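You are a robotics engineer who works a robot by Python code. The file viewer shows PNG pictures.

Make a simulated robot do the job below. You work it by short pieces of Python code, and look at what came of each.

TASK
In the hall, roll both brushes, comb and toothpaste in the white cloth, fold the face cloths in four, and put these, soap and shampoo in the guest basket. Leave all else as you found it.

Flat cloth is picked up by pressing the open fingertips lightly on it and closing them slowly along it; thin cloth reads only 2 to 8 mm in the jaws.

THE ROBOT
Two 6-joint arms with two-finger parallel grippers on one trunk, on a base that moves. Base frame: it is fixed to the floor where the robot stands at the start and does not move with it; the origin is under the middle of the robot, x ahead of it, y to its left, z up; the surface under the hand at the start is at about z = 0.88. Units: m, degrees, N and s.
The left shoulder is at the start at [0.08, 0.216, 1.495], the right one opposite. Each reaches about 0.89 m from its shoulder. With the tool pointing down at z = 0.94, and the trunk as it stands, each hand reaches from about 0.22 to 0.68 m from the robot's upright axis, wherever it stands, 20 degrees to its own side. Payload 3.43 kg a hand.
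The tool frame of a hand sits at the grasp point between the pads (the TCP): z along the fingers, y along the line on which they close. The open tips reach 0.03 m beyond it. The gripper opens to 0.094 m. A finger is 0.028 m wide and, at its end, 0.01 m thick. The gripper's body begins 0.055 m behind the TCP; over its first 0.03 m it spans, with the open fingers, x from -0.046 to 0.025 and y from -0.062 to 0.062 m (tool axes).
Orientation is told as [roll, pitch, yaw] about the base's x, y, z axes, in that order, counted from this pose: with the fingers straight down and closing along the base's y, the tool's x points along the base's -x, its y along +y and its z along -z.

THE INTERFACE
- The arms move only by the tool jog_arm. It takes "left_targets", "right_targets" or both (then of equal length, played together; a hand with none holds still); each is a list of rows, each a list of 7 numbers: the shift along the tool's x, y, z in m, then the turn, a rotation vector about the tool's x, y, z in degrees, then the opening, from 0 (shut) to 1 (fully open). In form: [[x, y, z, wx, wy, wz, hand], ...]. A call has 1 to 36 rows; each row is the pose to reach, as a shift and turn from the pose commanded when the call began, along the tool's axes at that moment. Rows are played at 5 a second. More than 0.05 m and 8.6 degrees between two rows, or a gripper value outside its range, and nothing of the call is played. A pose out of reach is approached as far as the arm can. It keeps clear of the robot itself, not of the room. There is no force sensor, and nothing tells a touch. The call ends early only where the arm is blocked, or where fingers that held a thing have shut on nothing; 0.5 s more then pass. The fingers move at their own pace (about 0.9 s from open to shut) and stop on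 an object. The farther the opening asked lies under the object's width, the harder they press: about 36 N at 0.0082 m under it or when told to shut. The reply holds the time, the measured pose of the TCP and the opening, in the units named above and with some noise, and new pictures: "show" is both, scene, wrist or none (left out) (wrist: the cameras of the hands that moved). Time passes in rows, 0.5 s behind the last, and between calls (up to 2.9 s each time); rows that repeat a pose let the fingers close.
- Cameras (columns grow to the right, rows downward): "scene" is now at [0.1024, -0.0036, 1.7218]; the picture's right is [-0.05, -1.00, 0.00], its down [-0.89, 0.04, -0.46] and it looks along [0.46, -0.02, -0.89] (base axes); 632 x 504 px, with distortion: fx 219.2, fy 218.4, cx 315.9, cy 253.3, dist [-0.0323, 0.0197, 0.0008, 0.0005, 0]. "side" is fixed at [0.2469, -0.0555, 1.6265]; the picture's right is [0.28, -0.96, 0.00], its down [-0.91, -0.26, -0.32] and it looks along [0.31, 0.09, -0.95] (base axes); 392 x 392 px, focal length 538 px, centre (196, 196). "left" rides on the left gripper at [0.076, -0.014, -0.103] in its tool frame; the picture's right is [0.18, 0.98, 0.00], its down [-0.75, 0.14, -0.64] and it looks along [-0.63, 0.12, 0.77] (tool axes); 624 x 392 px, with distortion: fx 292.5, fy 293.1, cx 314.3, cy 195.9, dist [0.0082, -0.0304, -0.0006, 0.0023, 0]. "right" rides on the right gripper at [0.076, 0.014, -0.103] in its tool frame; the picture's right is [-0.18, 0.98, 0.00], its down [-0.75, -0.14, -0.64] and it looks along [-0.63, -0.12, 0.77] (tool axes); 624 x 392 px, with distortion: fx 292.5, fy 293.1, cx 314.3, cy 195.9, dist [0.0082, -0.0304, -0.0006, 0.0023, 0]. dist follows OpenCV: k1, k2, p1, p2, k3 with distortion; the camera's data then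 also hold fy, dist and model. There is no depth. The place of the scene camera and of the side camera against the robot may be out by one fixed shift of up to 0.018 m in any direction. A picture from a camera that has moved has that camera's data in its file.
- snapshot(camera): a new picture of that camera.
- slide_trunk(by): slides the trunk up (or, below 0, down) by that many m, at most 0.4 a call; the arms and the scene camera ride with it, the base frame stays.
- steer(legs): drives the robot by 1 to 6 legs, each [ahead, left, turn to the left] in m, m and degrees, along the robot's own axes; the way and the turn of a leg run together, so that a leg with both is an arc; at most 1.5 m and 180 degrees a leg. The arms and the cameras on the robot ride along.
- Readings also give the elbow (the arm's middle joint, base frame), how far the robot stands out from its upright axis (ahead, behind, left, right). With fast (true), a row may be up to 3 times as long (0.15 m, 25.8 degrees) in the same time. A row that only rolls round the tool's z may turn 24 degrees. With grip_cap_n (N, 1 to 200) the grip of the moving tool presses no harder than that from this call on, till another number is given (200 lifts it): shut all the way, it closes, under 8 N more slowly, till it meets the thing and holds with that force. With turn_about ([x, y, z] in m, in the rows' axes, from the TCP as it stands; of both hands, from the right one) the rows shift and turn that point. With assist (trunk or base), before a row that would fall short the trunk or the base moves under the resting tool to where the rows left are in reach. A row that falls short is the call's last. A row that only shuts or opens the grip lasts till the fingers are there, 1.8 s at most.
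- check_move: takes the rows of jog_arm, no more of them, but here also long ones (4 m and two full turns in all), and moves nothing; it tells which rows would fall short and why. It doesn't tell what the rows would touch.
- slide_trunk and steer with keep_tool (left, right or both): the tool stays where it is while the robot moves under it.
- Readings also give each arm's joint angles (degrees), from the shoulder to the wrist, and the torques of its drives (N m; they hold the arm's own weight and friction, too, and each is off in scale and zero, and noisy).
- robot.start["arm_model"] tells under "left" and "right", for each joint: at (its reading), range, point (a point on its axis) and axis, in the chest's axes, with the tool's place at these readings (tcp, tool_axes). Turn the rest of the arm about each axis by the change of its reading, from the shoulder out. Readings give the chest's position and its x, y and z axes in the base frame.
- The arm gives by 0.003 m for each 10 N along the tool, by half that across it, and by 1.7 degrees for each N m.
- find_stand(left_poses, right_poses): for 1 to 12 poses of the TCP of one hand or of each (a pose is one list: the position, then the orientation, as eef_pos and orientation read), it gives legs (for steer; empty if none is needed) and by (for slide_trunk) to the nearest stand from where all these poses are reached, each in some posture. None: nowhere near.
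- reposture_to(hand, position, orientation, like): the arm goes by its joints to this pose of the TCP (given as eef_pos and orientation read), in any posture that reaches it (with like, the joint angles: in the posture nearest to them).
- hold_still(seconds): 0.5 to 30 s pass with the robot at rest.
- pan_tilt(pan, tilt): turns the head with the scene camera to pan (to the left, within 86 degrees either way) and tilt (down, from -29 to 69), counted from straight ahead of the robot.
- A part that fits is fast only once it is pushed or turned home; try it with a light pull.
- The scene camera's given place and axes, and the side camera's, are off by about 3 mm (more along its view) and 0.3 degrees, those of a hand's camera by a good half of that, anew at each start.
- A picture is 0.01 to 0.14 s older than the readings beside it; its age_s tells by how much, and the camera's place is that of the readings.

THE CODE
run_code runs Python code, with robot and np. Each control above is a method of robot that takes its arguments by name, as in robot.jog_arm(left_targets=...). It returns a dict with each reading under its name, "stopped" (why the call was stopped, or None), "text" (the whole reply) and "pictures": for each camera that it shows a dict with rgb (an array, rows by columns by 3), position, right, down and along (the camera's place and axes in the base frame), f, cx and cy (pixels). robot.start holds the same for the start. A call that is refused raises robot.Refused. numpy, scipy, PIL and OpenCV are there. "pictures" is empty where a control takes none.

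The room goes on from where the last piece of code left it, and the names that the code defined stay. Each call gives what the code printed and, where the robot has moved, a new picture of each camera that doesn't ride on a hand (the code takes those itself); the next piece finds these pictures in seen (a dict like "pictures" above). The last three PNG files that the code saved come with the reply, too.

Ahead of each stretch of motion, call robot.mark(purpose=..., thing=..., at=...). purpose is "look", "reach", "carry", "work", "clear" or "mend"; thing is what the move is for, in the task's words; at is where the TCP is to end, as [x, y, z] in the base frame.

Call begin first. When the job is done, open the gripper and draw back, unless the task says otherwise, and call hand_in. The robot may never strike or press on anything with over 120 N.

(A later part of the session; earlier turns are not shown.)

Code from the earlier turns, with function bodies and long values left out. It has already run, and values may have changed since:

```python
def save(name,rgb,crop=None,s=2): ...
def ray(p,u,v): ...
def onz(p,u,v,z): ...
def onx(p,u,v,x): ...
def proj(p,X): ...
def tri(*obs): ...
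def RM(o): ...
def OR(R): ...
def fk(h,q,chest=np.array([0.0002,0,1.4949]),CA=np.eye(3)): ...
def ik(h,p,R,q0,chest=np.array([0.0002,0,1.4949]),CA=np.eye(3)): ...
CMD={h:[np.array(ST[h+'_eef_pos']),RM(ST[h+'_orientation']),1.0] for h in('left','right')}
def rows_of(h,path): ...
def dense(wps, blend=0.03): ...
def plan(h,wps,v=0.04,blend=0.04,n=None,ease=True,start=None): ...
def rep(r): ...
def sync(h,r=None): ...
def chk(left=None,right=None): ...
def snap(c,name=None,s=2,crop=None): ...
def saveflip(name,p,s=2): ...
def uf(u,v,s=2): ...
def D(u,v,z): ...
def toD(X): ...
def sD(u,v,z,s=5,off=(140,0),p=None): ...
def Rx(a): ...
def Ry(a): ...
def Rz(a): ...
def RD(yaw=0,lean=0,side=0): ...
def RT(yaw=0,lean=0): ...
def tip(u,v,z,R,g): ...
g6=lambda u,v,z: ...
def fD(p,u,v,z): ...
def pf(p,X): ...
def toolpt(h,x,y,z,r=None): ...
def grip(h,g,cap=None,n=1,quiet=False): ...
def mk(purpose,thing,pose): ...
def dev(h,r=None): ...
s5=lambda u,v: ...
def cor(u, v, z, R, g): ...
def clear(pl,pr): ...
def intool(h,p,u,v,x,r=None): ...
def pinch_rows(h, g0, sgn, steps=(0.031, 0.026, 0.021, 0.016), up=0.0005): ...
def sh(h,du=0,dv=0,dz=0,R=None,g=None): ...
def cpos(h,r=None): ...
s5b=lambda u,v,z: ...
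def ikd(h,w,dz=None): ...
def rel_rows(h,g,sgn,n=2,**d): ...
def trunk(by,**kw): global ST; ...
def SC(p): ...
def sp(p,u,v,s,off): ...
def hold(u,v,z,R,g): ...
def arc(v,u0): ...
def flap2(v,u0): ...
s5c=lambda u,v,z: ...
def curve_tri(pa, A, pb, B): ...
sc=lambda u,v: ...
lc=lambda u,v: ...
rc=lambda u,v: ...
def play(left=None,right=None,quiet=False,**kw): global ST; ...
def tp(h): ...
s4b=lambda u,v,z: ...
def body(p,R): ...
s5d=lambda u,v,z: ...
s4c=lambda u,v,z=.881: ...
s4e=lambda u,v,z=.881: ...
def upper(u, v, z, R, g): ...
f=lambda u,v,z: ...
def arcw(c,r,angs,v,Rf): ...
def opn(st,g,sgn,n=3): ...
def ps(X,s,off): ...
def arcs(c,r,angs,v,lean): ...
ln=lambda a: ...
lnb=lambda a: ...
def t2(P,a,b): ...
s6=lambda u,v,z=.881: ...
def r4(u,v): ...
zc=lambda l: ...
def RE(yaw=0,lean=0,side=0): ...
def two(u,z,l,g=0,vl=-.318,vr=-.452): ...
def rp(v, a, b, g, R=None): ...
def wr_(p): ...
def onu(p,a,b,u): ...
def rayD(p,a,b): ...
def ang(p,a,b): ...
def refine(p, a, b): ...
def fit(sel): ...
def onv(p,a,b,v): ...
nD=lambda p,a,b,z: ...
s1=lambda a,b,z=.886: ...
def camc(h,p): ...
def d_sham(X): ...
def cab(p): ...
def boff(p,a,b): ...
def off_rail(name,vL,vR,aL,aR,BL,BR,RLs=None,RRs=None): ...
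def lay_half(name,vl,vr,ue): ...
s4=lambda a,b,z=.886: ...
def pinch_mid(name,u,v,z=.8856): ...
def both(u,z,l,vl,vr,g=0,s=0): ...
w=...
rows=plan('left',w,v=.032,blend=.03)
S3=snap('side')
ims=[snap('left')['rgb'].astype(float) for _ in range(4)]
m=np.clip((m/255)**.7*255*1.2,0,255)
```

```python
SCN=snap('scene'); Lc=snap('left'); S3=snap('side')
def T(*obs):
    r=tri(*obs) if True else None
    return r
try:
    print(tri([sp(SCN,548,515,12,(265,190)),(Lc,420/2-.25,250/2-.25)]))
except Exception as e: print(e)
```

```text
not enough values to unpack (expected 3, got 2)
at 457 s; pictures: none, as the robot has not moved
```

```python
def T(*obs):
    X,e=tri(*obs); return toD(X).round(3),e
L2=lambda a,b:(Lc,a/2-.25,b/2-.25)
print('corner',T(sp(SCN,548,515,12,(265,190)),L2(420,250)))
print('flute',T(sp(SCN,398,592,12,(265,190)),L2(322,85)))
for z in (.883,.92,.96): print(z,'top piece',nD(Lc,580,2,z),nD(Lc,700,2,z),nD(Lc,545,72,z),'flute',nD(Lc,322,85,z),'corner',nD(Lc,420,250,z))
print('side bit',[toD(onz(*sp(S3,548,18,4,(160,60)),z)).round(3) for z in (.883,.92,.96)])
m=np.mean([snap('side')['rgb'].astype(float) for _ in range(4)],0)
save('a_side.png',m,(240,20,392,130),8)
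```

```text
corner (array([ 0.283, -0.411,  0.899]), [0.0002, 0.0002])
flute (array([ 0.256, -0.355,  0.893]), [0.0018, 0.0018])
0.883 top piece [ 0.3479 -0.3286  0.883 ] [ 0.4026 -0.3234  0.883 ] [ 0.3365 -0.3522  0.883 ] flute [ 0.259  -0.3591  0.883 ] corner [ 0.2876 -0.4197  0.883 ]
0.92 top piece [ 0.3266 -0.3236  0.92  ] [ 0.3719 -0.3192  0.92  ] [ 0.3171 -0.3431  0.92  ] flute [ 0.2528 -0.3489  0.92  ] corner [ 0.2765 -0.3991  0.92  ]
0.96 top piece [ 0.3035 -0.3181  0.96  ] [ 0.3387 -0.3147  0.96  ] [ 0.2961 -0.3333  0.96  ] flute [ 0.2461 -0.3378  0.96  ] corner [ 0.2645 -0.3769  0.96  ]
side bit [array([ 0.38 , -0.311,  0.883]), array([ 0.355, -0.311,  0.92 ]), array([ 0.328, -0.312,  0.96 ])]
at 457 s; pictures: a_side.png
```

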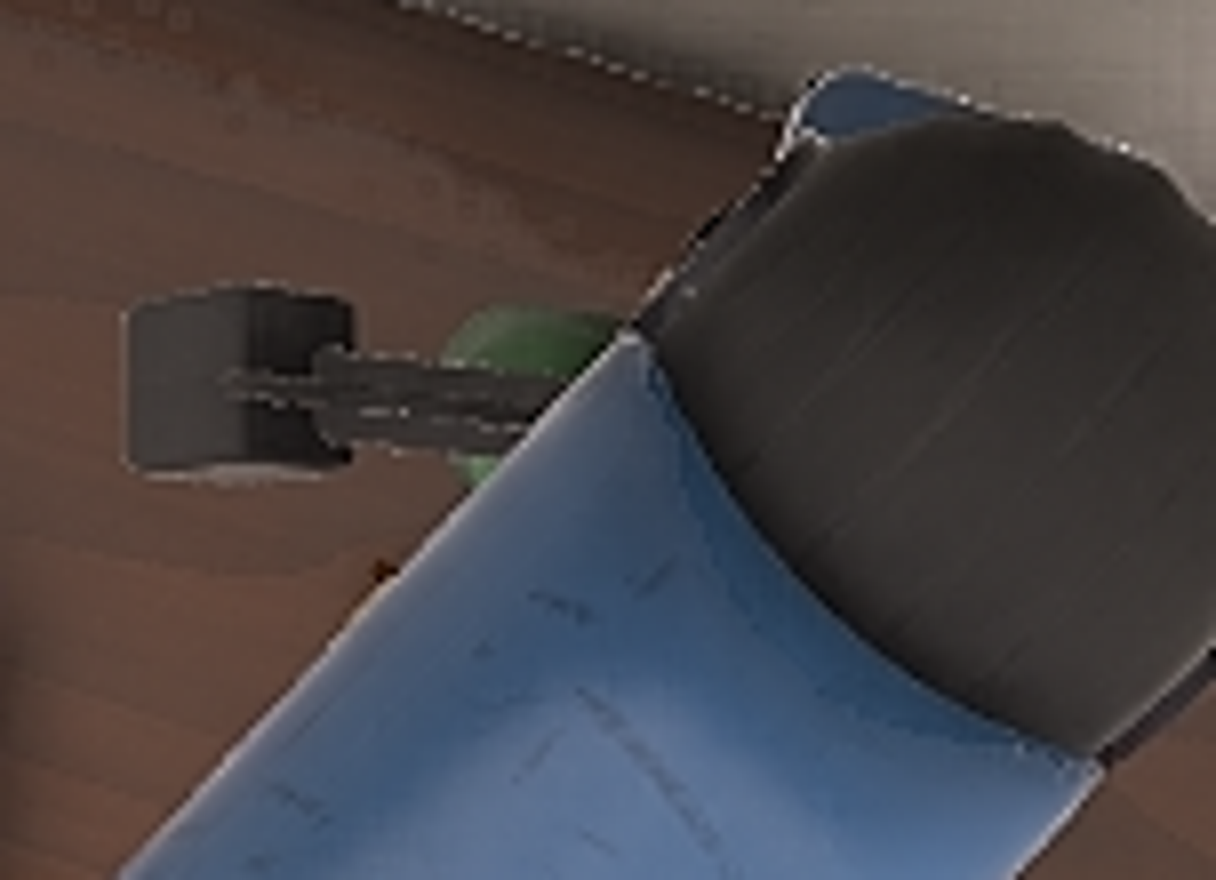

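```python
w=[tip(.338,-.375,1.006,RE(-90,40),0),tip(.335,-.375,.992,RE(-90,40),0),tip(.295,-.375,.976,RE(-90,38),0),tip(.262,-.375,.958,RE(-90,36),0)]
rows=plan('left',w,v=.018,blend=.01)
print(len(rows),min(cab(p) for p in rows)); chk(rows,None)
mk('work','green face cloth',tip(.186,-.375,.903,RE(-90,35),0))
play(left=rows)
Lc=snap('left','a_left.png'); SCN=snap('scene'); save('a_scene.png',SCN['rgb'],(255,190,355,290),10)
```

```text
9 0.101
9 rows; every row is in reach
left [0.6073, -0.1378, 0.9813] [36.0, 0.0, -94.5] w 0.0086 q [-25.3, 14.7, 0.0, 79.0, -16.4, -61.3, -61.4] tq [-1.48, 14.44, 0.53, 9.76, -0.56, 0.66, 0.02]
right [0.4306, -0.3553, 1.0573] [28.6, 9.0, -89.5] w 0.0698 q [5.6, -11.5, 0.0, 125.0, 12.8, -86.3, 84.4] tq [0.07, 7.17, -0.28, 5.27, 0.12, 0.26, -0.13]
t 459.6 stopped None chest [0.0025, -0.1179, 1.505]
at 460 s; pictures: scene, side, a_left.png, a_scene.png
```

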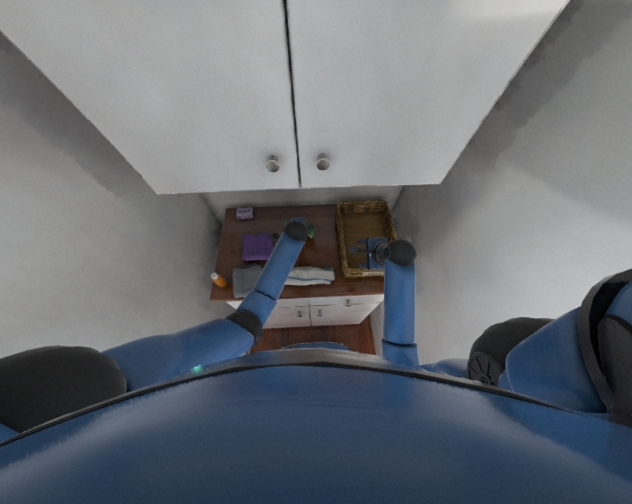

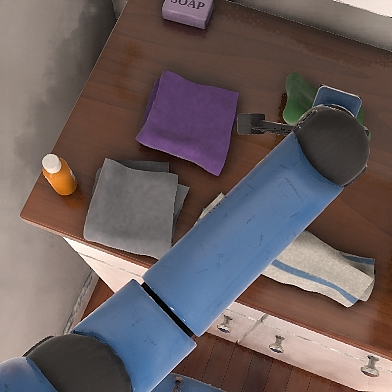

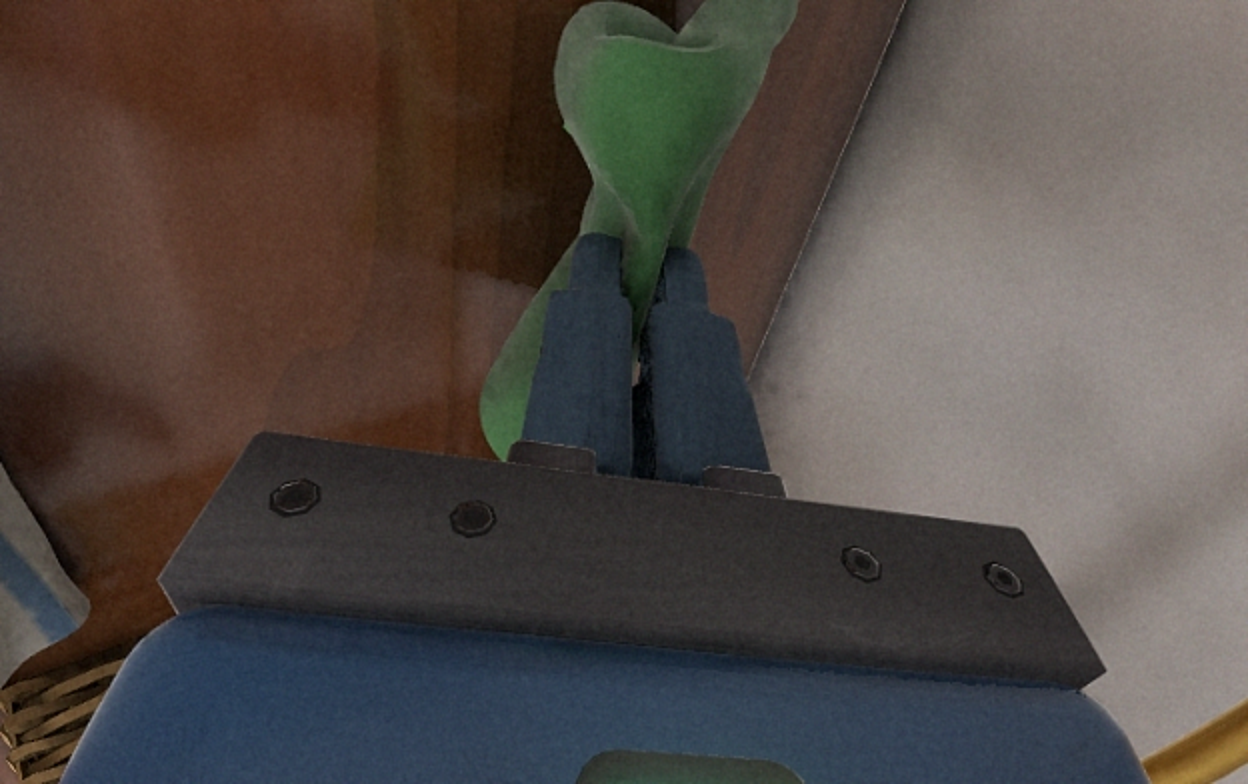

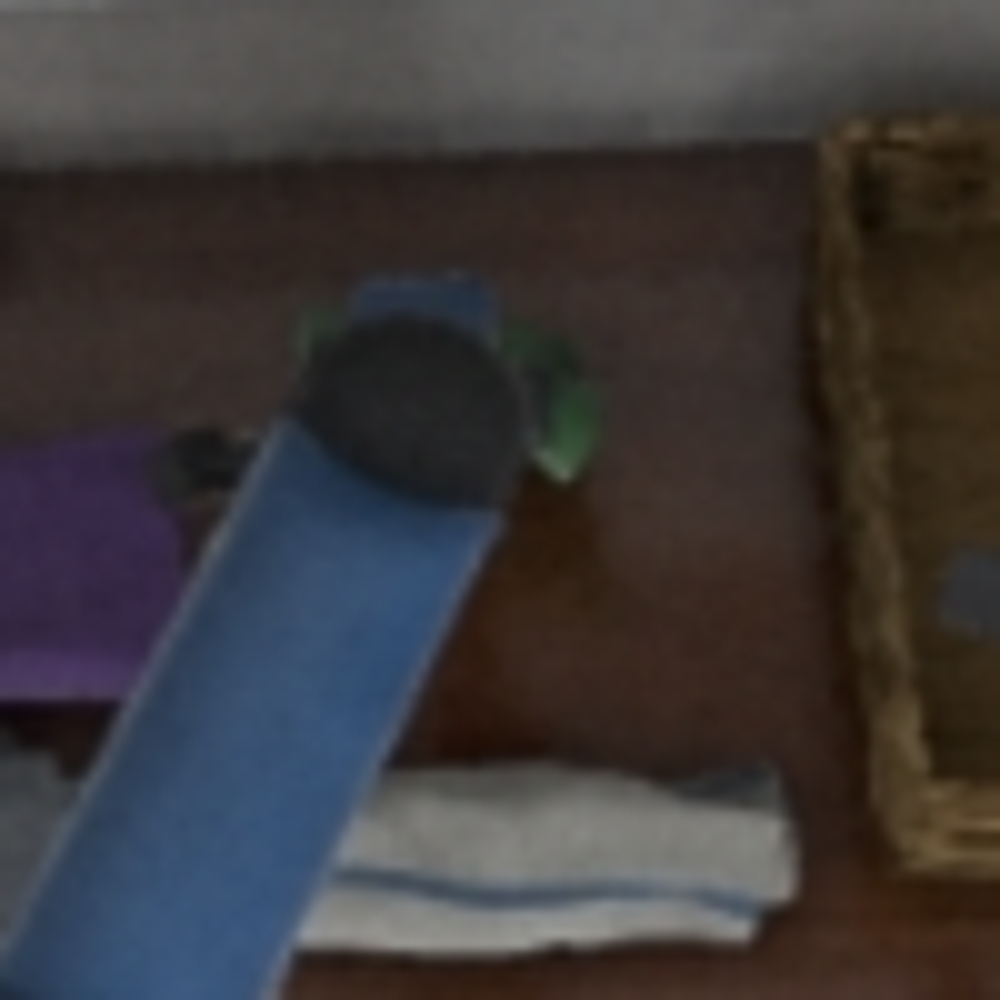

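```python
w=[tip(.228,-.375,.932,RE(-90,35),0),tip(.205,-.375,.913,RE(-90,35),0),tip(.186,-.375,.903,RE(-90,35),0)]
rows=plan('left',w,v=.02,blend=.01)
play(left=rows)
Lc=snap('left','a_left.png'); S3=snap('side'); save('a_side.png',S3['rgb'],(200,40,392,260),5)
```

```text
left [0.5311, -0.1321, 0.9274] [35.0, 0.1, -94.4] w 0.0086 q [-30.0, 4.7, 0.0, 82.6, -19.8, -57.7, -54.0] tq [-1.04, 10.6, 0.51, 9.9, -0.36, 0.46, -0.02]
right [0.4303, -0.3551, 1.0575] [28.6, 9.0, -89.5] w 0.0698 q [5.6, -11.5, 0.0, 125.0, 12.8, -86.3, 84.4] tq [0.16, 7.28, -0.37, 5.3, 0.1, 0.25, -0.14]
t 461.2 stopped None chest [0.0021, -0.1177, 1.505]
at 461 s; pictures: scene, side, a_left.png, a_side.png
```

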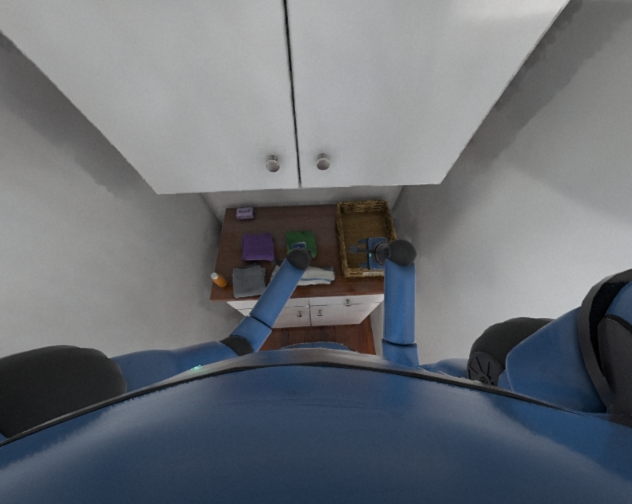

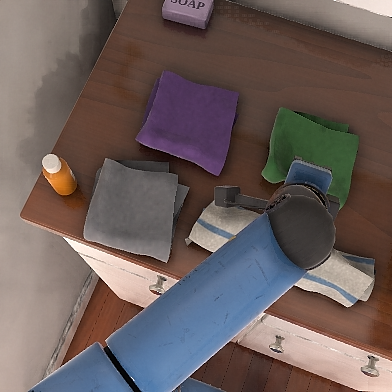

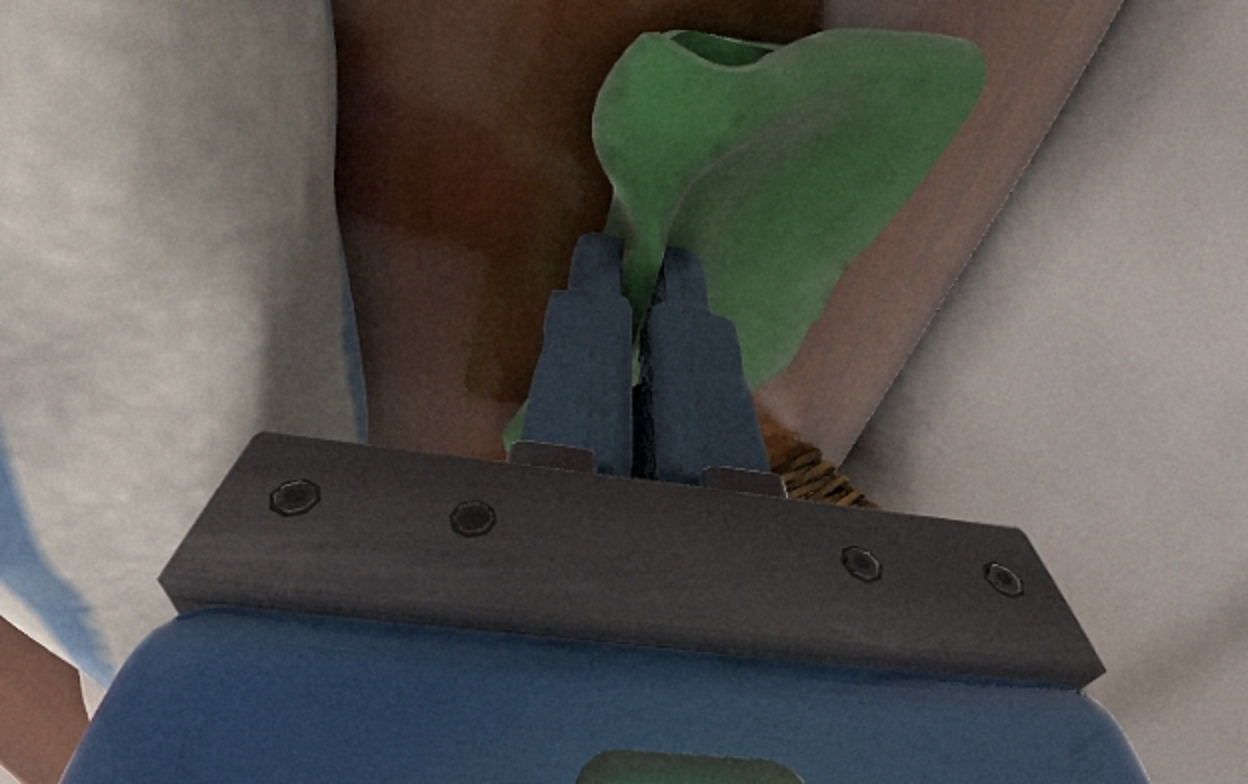

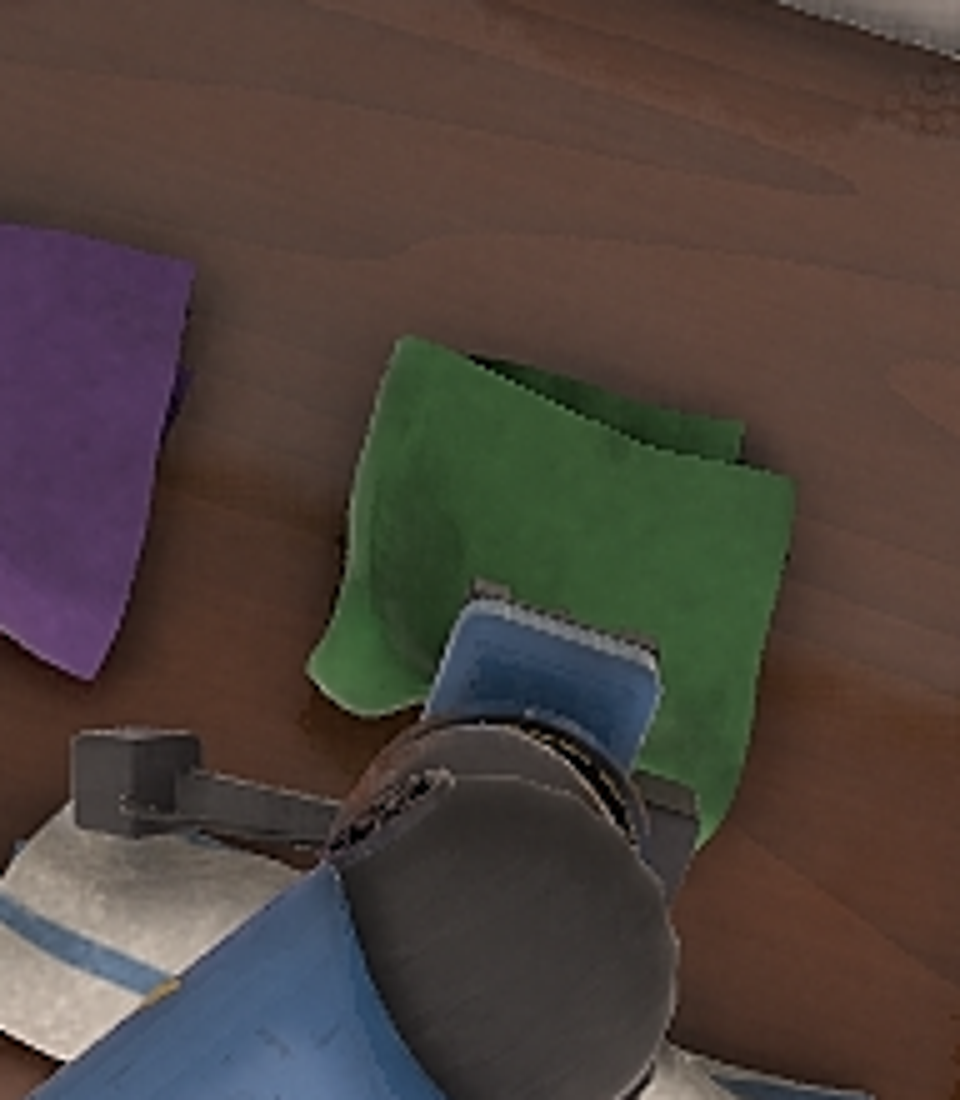

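```python
R35=RE(-90,35)
w=[tip(.160,-.372,.930,R35,.03),tip(.12,-.35,.975,RE(-90,22,-2),.06),tip(.085,-.318,1.0,RE(-90,8,-4),.094)]
mk('clear','green face cloth',w[-1])
rows=[tip(.186,-.375,.903,R35,g) for g in (.018,.028,.03,.03)]
rows+=plan('left',w,v=.03,blend=.02,start=rows[-1])
print(min(cab(p) for p in rows),clear(rows,[CMD['right']]).min())
play(left=rows)
Lc=snap('left','a_left.png'); S3=snap('side'); save('a_side.png',S3['rgb'],(60,40,392,330),3.5)
```

```text
0.133 0.18
left [0.4482, -0.067, 1.0303] [7.9, -4.1, -94.7] w 0.094 q [-19.5, 1.5, 0.0, 111.3, 1.3, -104.1, -70.3] tq [-1.26, 8.8, 0.66, 8.68, -0.06, 0.17, 0.06]
right [0.4302, -0.3552, 1.0575] [28.6, 9.0, -89.5] w 0.0698 q [5.6, -11.5, 0.0, 125.0, 12.8, -86.3, 84.4] tq [0.13, 7.63, -0.3, 5.32, 0.09, 0.24, -0.14]
t 464.9 stopped None chest [0.0021, -0.1177, 1.505]
at 465 s; pictures: scene, side, a_left.png, a_side.png
```

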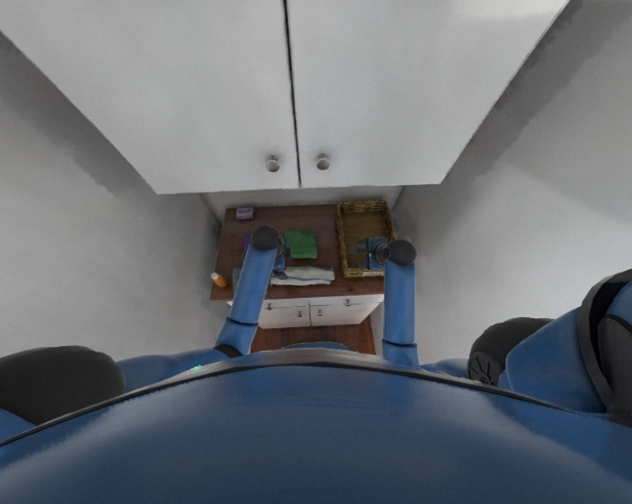

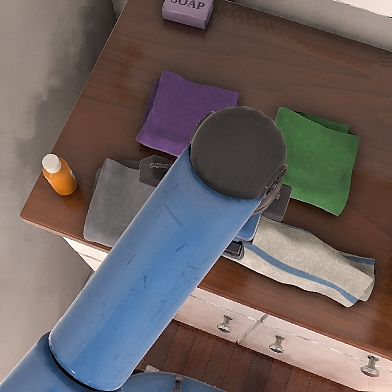

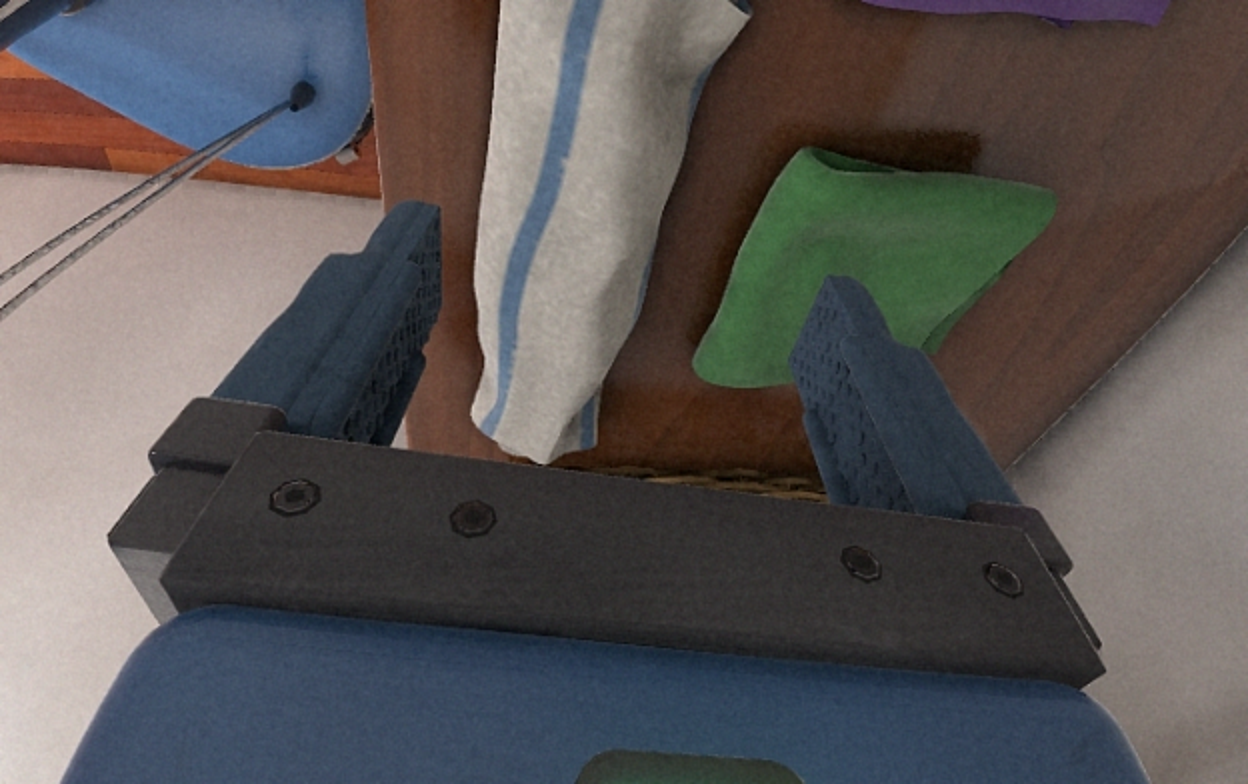

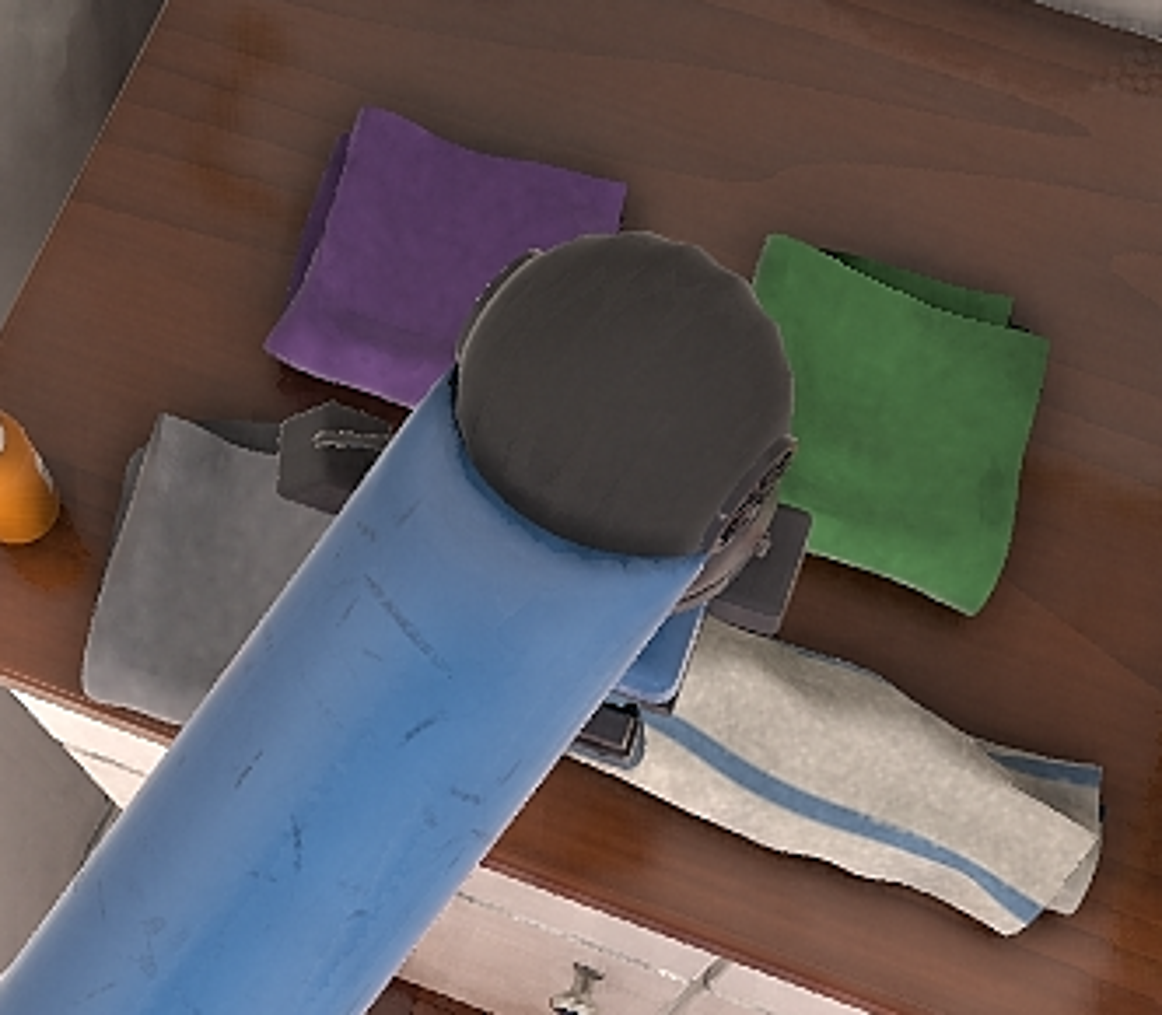

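```python
def avg(cam,n=4,gam=.75,gain=1.15):
    ps=[snap(cam) for _ in range(n)]
    m=np.mean([p['rgb'].astype(float) for p in ps],0)
    return ps[-1],np.clip((m/255)**gam*255*gain,0,255)
Lc,m=avg('left',6); save('a_left.png',m,(330,55,550,210),6)
S3,m=avg('side',6); save('a_side.png',m,(265,95,375,225),8)
for nm,a,b in [('farL',282.0,108),('top farR',358.5,137.5),('low farR',348.5,125),('nearR',338,215.5)]:
    print(nm,toD(onz(SC(S3),a,b,.893)).round(3))
print(nD(Lc,808,148,.9),nD(Lc,1055,200,.895),nD(Lc,697,365,.893))
```

```text
farL [ 0.291 -0.312  0.893]
top farR [ 0.284 -0.434  0.893]
low farR [ 0.299 -0.415  0.893]
nearR [ 0.156 -0.438  0.893]
[ 0.1702 -0.3112  0.9   ] [ 0.3023 -0.3189  0.895 ] [ 0.16   -0.4361  0.893 ]
at 465 s; pictures: a_left.png, a_side.png
```

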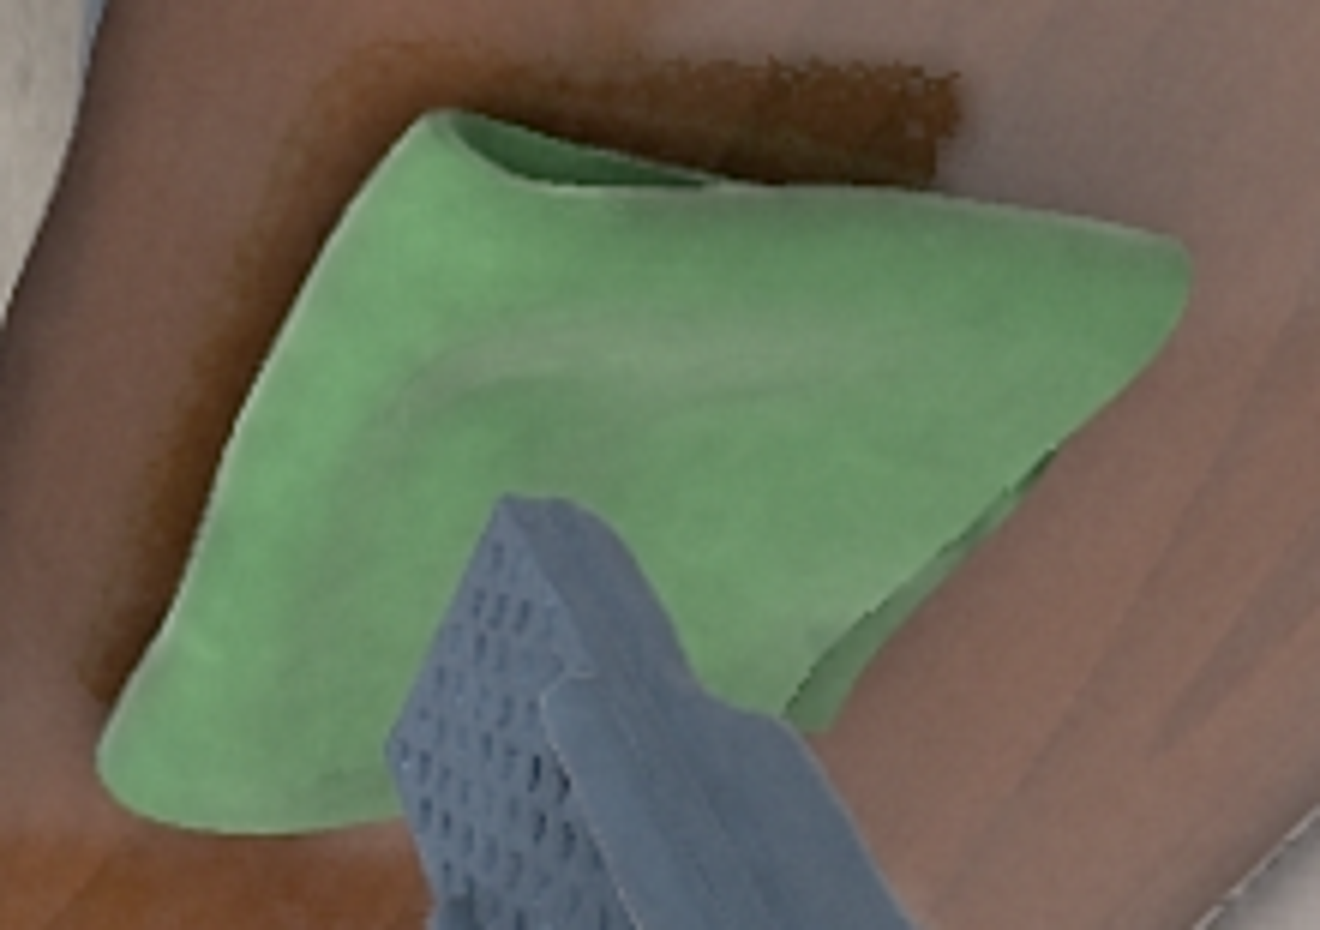

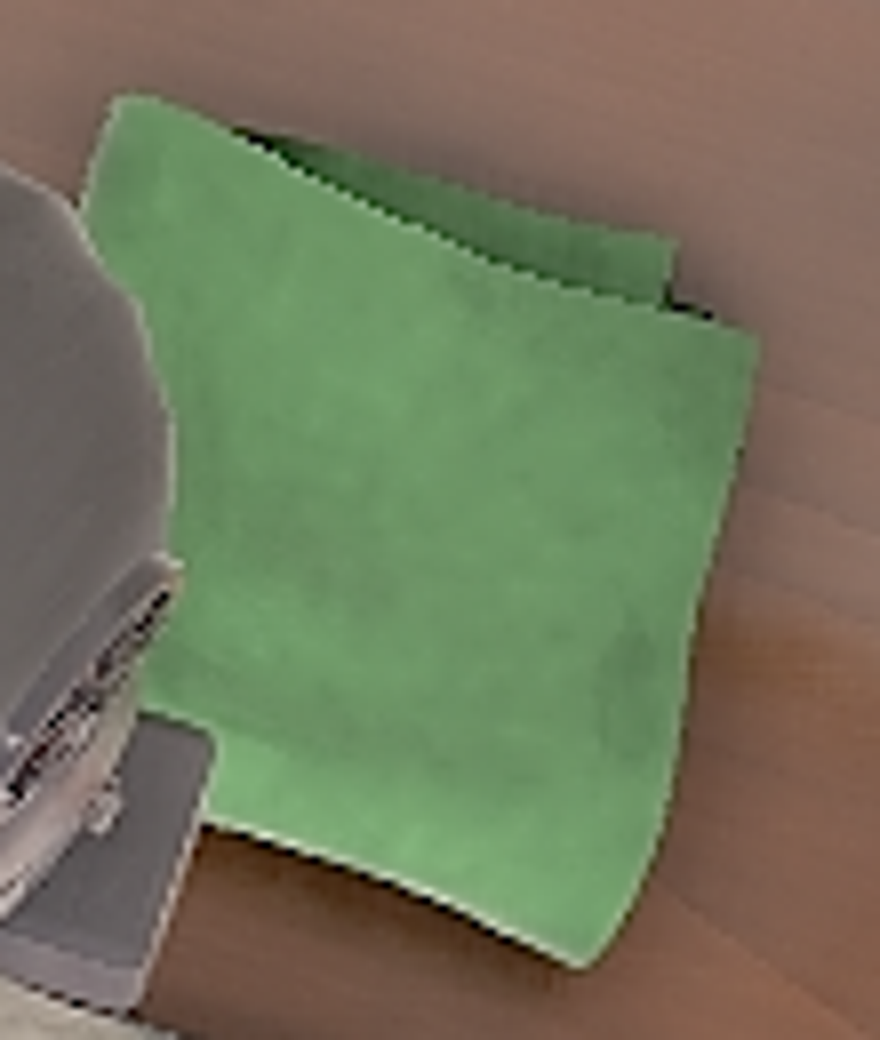

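```python
Rc,m=avg('right',6); save('a_right.png',m,(170,0,570,270),3.5)
SCN,m=avg('scene',8); save('a_scene.png',m,(325,190,405,290),11)
```

```text
at 465 s; pictures: a_right.png, a_scene.png
```

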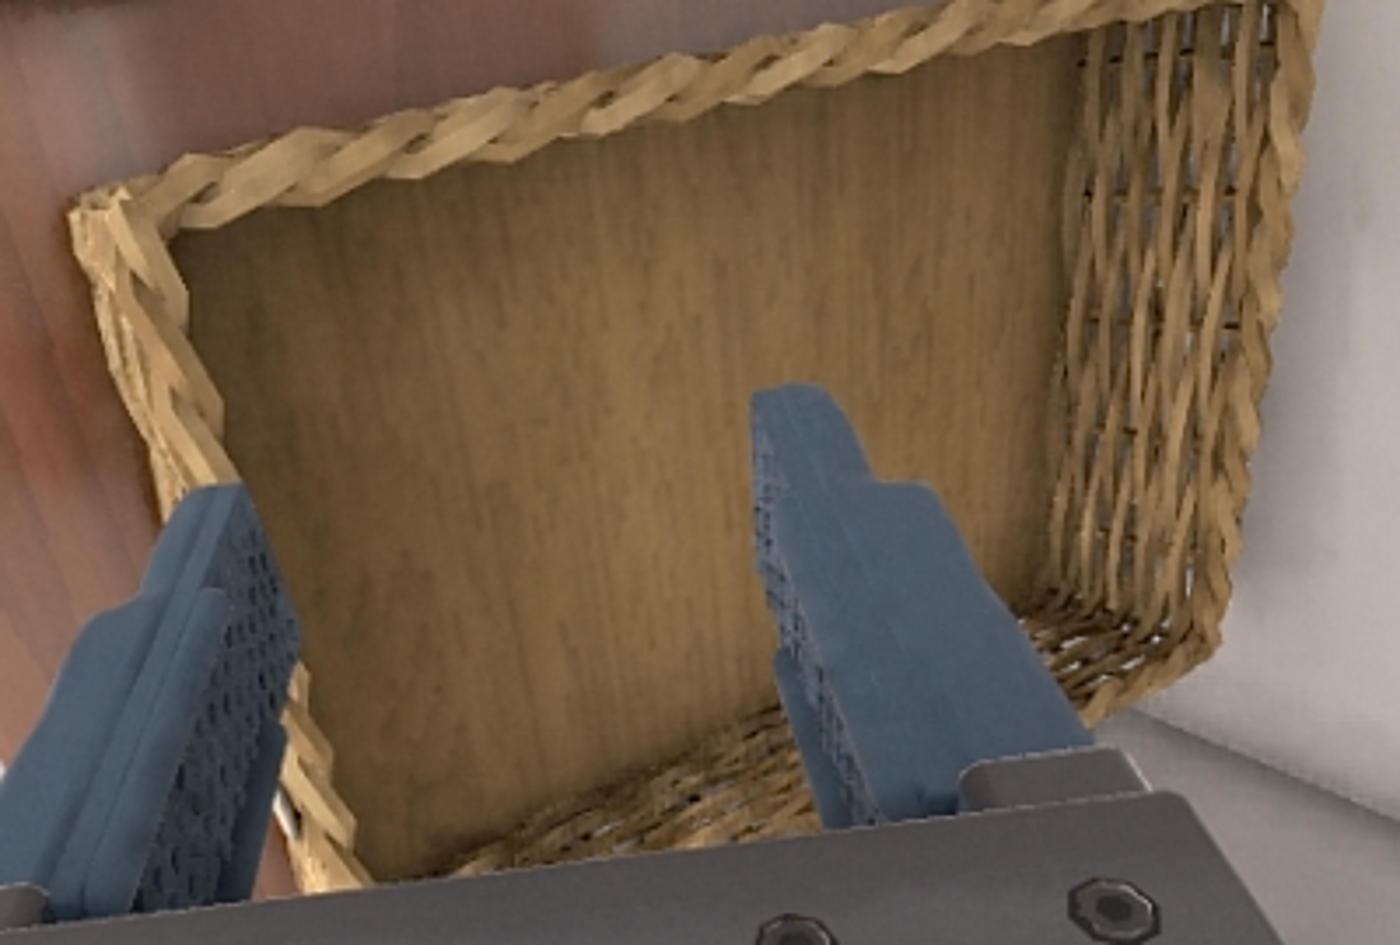

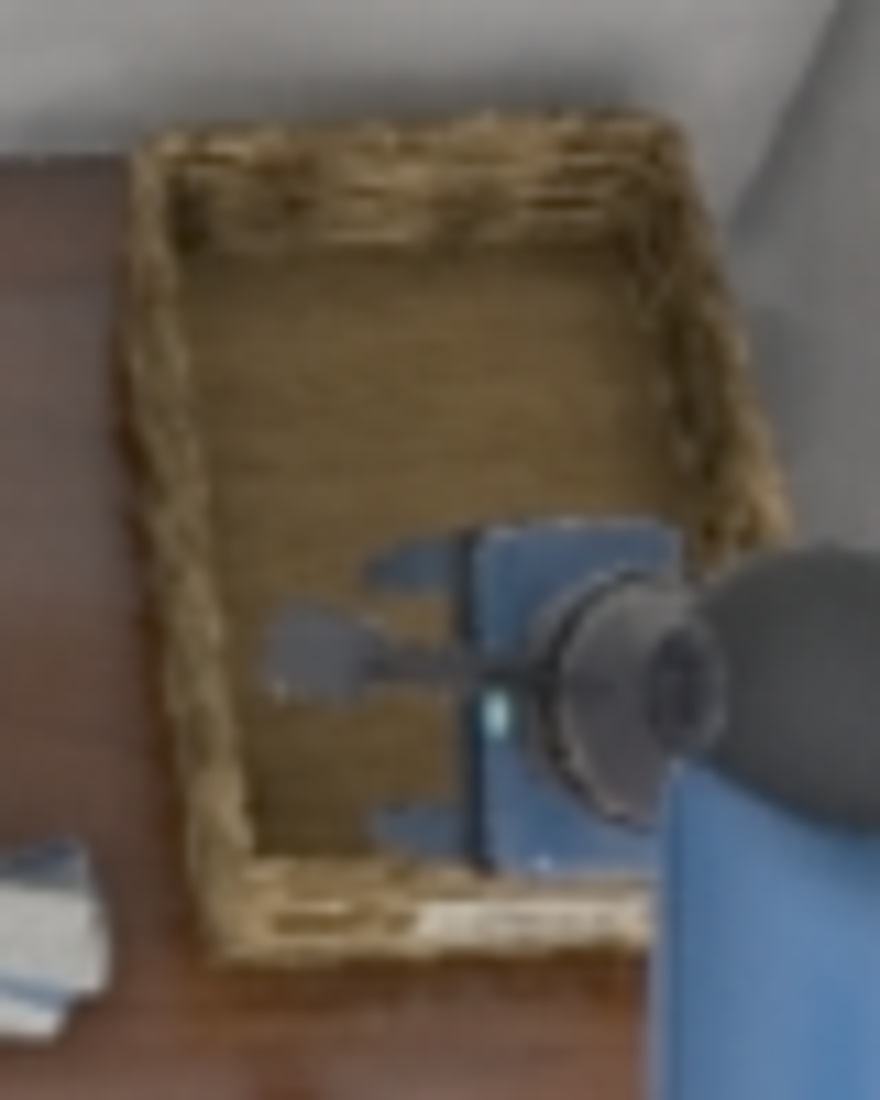

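```python
R3=lambda a,b:(Rc,170+(a+.5)/3.5-.5,(b+.5)/3.5-.5)
Sx=lambda a,b:sp(SCN,a,b,11,(325,190))
print('far right rim',T(R3(1205,645),Sx(665,135)))
print('near left rim',T(R3(135,215),Sx(228,872)))
print('far right floor',T(R3(1045,595),Sx(618,255)))
for z in(.885,.89):
  print('floor far edge',[toD(onz(*R3(a,b),z)).round(3) for a,b in[(1076,60),(1060,300),(1048,560)]])
  print('floor right edge',[toD(onz(*R3(a,b),z)).round(3) for a,b in[(430,872),(600,790),(770,712),(1020,608)]])
for z in(.955,.962):
  print('left rim inner',[toD(onz(*R3(a,b),z)).round(3) for a,b in[(180,232),(320,205),(510,160),(760,102),(1020,45)]])
  print('left rim outer',[toD(onz(*R3(a,b),z)).round(3) for a,b in[(185,155),(460,100),(690,55),(940,3)]])
  print('near rim inner',[toD(onz(*R3(a,b),z)).round(3) for a,b in[(170,240),(188,300),(222,410),(308,680),(355,830)]])
  print('far rim mid',[toD(onz(*R3(a,b),z)).round(3) for a,b in[(1295,20),(1262,300),(1215,600)]])
  print('scene rim',[toD(onz(*Sx(a,b),z)).round(3) for a,b in[(152,150),(665,135),(228,872),(775,520),(600,880)]])
```

```text
far right rim (array([ 0.384, -0.756,  0.968]), [0.004, 0.004])
near left rim (array([ 0.075, -0.547,  0.943]), [0.006, 0.006])
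far right floor (array([ 0.361, -0.744,  0.919]), [0.0034, 0.0034])
floor far edge [array([ 0.398, -0.569,  0.885]), array([ 0.398, -0.649,  0.885]), array([ 0.402, -0.758,  0.885])]
floor right edge [array([ 0.105, -0.771,  0.885]), array([ 0.175, -0.77 ,  0.885]), array([ 0.253, -0.77 ,  0.885]), array([ 0.387, -0.775,  0.885])]
floor far edge [array([ 0.392, -0.569,  0.89 ]), array([ 0.391, -0.647,  0.89 ]), array([ 0.396, -0.754,  0.89 ])]
floor right edge [array([ 0.104, -0.767,  0.89 ]), array([ 0.173, -0.766,  0.89 ]), array([ 0.249, -0.766,  0.89 ]), array([ 0.381, -0.771,  0.89 ])]
left rim inner [array([ 0.078, -0.556,  0.955]), array([ 0.105, -0.557,  0.955]), array([ 0.146, -0.557,  0.955]), array([ 0.209, -0.557,  0.955]), array([ 0.289, -0.558,  0.955])]
left rim outer [array([ 0.082, -0.545,  0.955]), array([ 0.137, -0.545,  0.955]), array([ 0.192, -0.546,  0.955]), array([ 0.262, -0.545,  0.955])]
near rim inner [array([ 0.075, -0.557,  0.955]), array([ 0.075, -0.568,  0.955]), array([ 0.075, -0.589,  0.955]), array([ 0.075, -0.651,  0.955]), array([ 0.075, -0.694,  0.955])]
far rim mid [array([ 0.402, -0.565,  0.955]), array([ 0.404, -0.645,  0.955]), array([ 0.405, -0.754,  0.955])]
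scene rim [array([ 0.399, -0.544,  0.955]), array([ 0.398, -0.759,  0.955]), array([ 0.072, -0.54 ,  0.955]), array([ 0.208, -0.764,  0.955]), array([ 0.063, -0.67 ,  0.955])]
left rim inner [array([ 0.076, -0.556,  0.962]), array([ 0.103, -0.557,  0.962]), array([ 0.143, -0.557,  0.962]), array([ 0.203, -0.557,  0.962]), array([ 0.281, -0.557,  0.962])]
left rim outer [array([ 0.081, -0.545,  0.962]), array([ 0.134, -0.545,  0.962]), array([ 0.187, -0.546,  0.962]), array([ 0.255, -0.545,  0.962])]
near rim inner [array([ 0.074, -0.557,  0.962]), array([ 0.074, -0.567,  0.962]), array([ 0.074, -0.587,  0.962]), array([ 0.074, -0.647,  0.962]), array([ 0.074, -0.689,  0.962])]
far rim mid [array([ 0.39 , -0.565,  0.962]), array([ 0.392, -0.642,  0.962]), array([ 0.392, -0.747,  0.962])]
scene rim [array([ 0.393, -0.543,  0.962]), array([ 0.392, -0.756,  0.962]), array([ 0.069, -0.538,  0.962]), array([ 0.204, -0.76 ,  0.962]), array([ 0.06 , -0.667,  0.962])]
at 465 s; pictures: none, as the robot has not moved
```

```python
Lc,m=avg('left',4); save('a_left.png',m,(0,0,230,130),6)
Rc,m=avg('right',4); save('a_right.png',m,(0,0,200,230),5)
print('axis',toD(np.array([-0.001,-0.1174,0])))
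print('wall foot (left cam)',[nD(Lc,a,b,z) for a,b,z in[(5,165,0.0),(200,181,0.0),(378,196,0.0)]])
print('wall foot (right cam)',[nD(Rc,a,b,z) for a,b,z in[(5,425,0.0),(150,378,0.0),(280,335,0.0)]])
for z in(.15,.25,.35): print(z,'base outline',[nD(Lc,a,b,z)[:2] for a,b in[(10,52),(130,125),(230,162),(290,166),(345,145),(368,100),(366,10)]])
```

```text
axis [-0.363  -0.3997  0.    ]
wall foot (left cam) [array([-0.8556, -0.8407,  0.    ]), array([-0.5117, -0.8435,  0.    ]), array([-0.1954, -0.8363,  0.    ])]
wall foot (right cam) [array([-0.5927, -0.8487,  0.    ]), array([-0.3665, -0.8539,  0.    ]), array([-0.1532, -0.8524,  0.    ])]
0.15 base outline [array([-0.6603, -0.5792]), array([-0.5139, -0.6796]), array([-0.3822, -0.7239]), array([-0.2927, -0.7198]), array([-0.2036, -0.6742]), array([-0.1615, -0.5998]), array([-0.1522, -0.4783])]
0.25 base outline [array([-0.5869, -0.5436]), array([-0.4556, -0.6336]), array([-0.3374, -0.6735]), array([-0.257 , -0.6698]), array([-0.1772, -0.6288]), array([-0.1393, -0.5621]), array([-0.131 , -0.4531])]
0.35 base outline [array([-0.5135, -0.508 ]), array([-0.3972, -0.5877]), array([-0.2926, -0.623 ]), array([-0.2214, -0.6197]), array([-0.1507, -0.5835]), array([-0.1172, -0.5243]), array([-0.1098, -0.4278])]
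at 465 s; pictures: a_left.png, a_right.png
```

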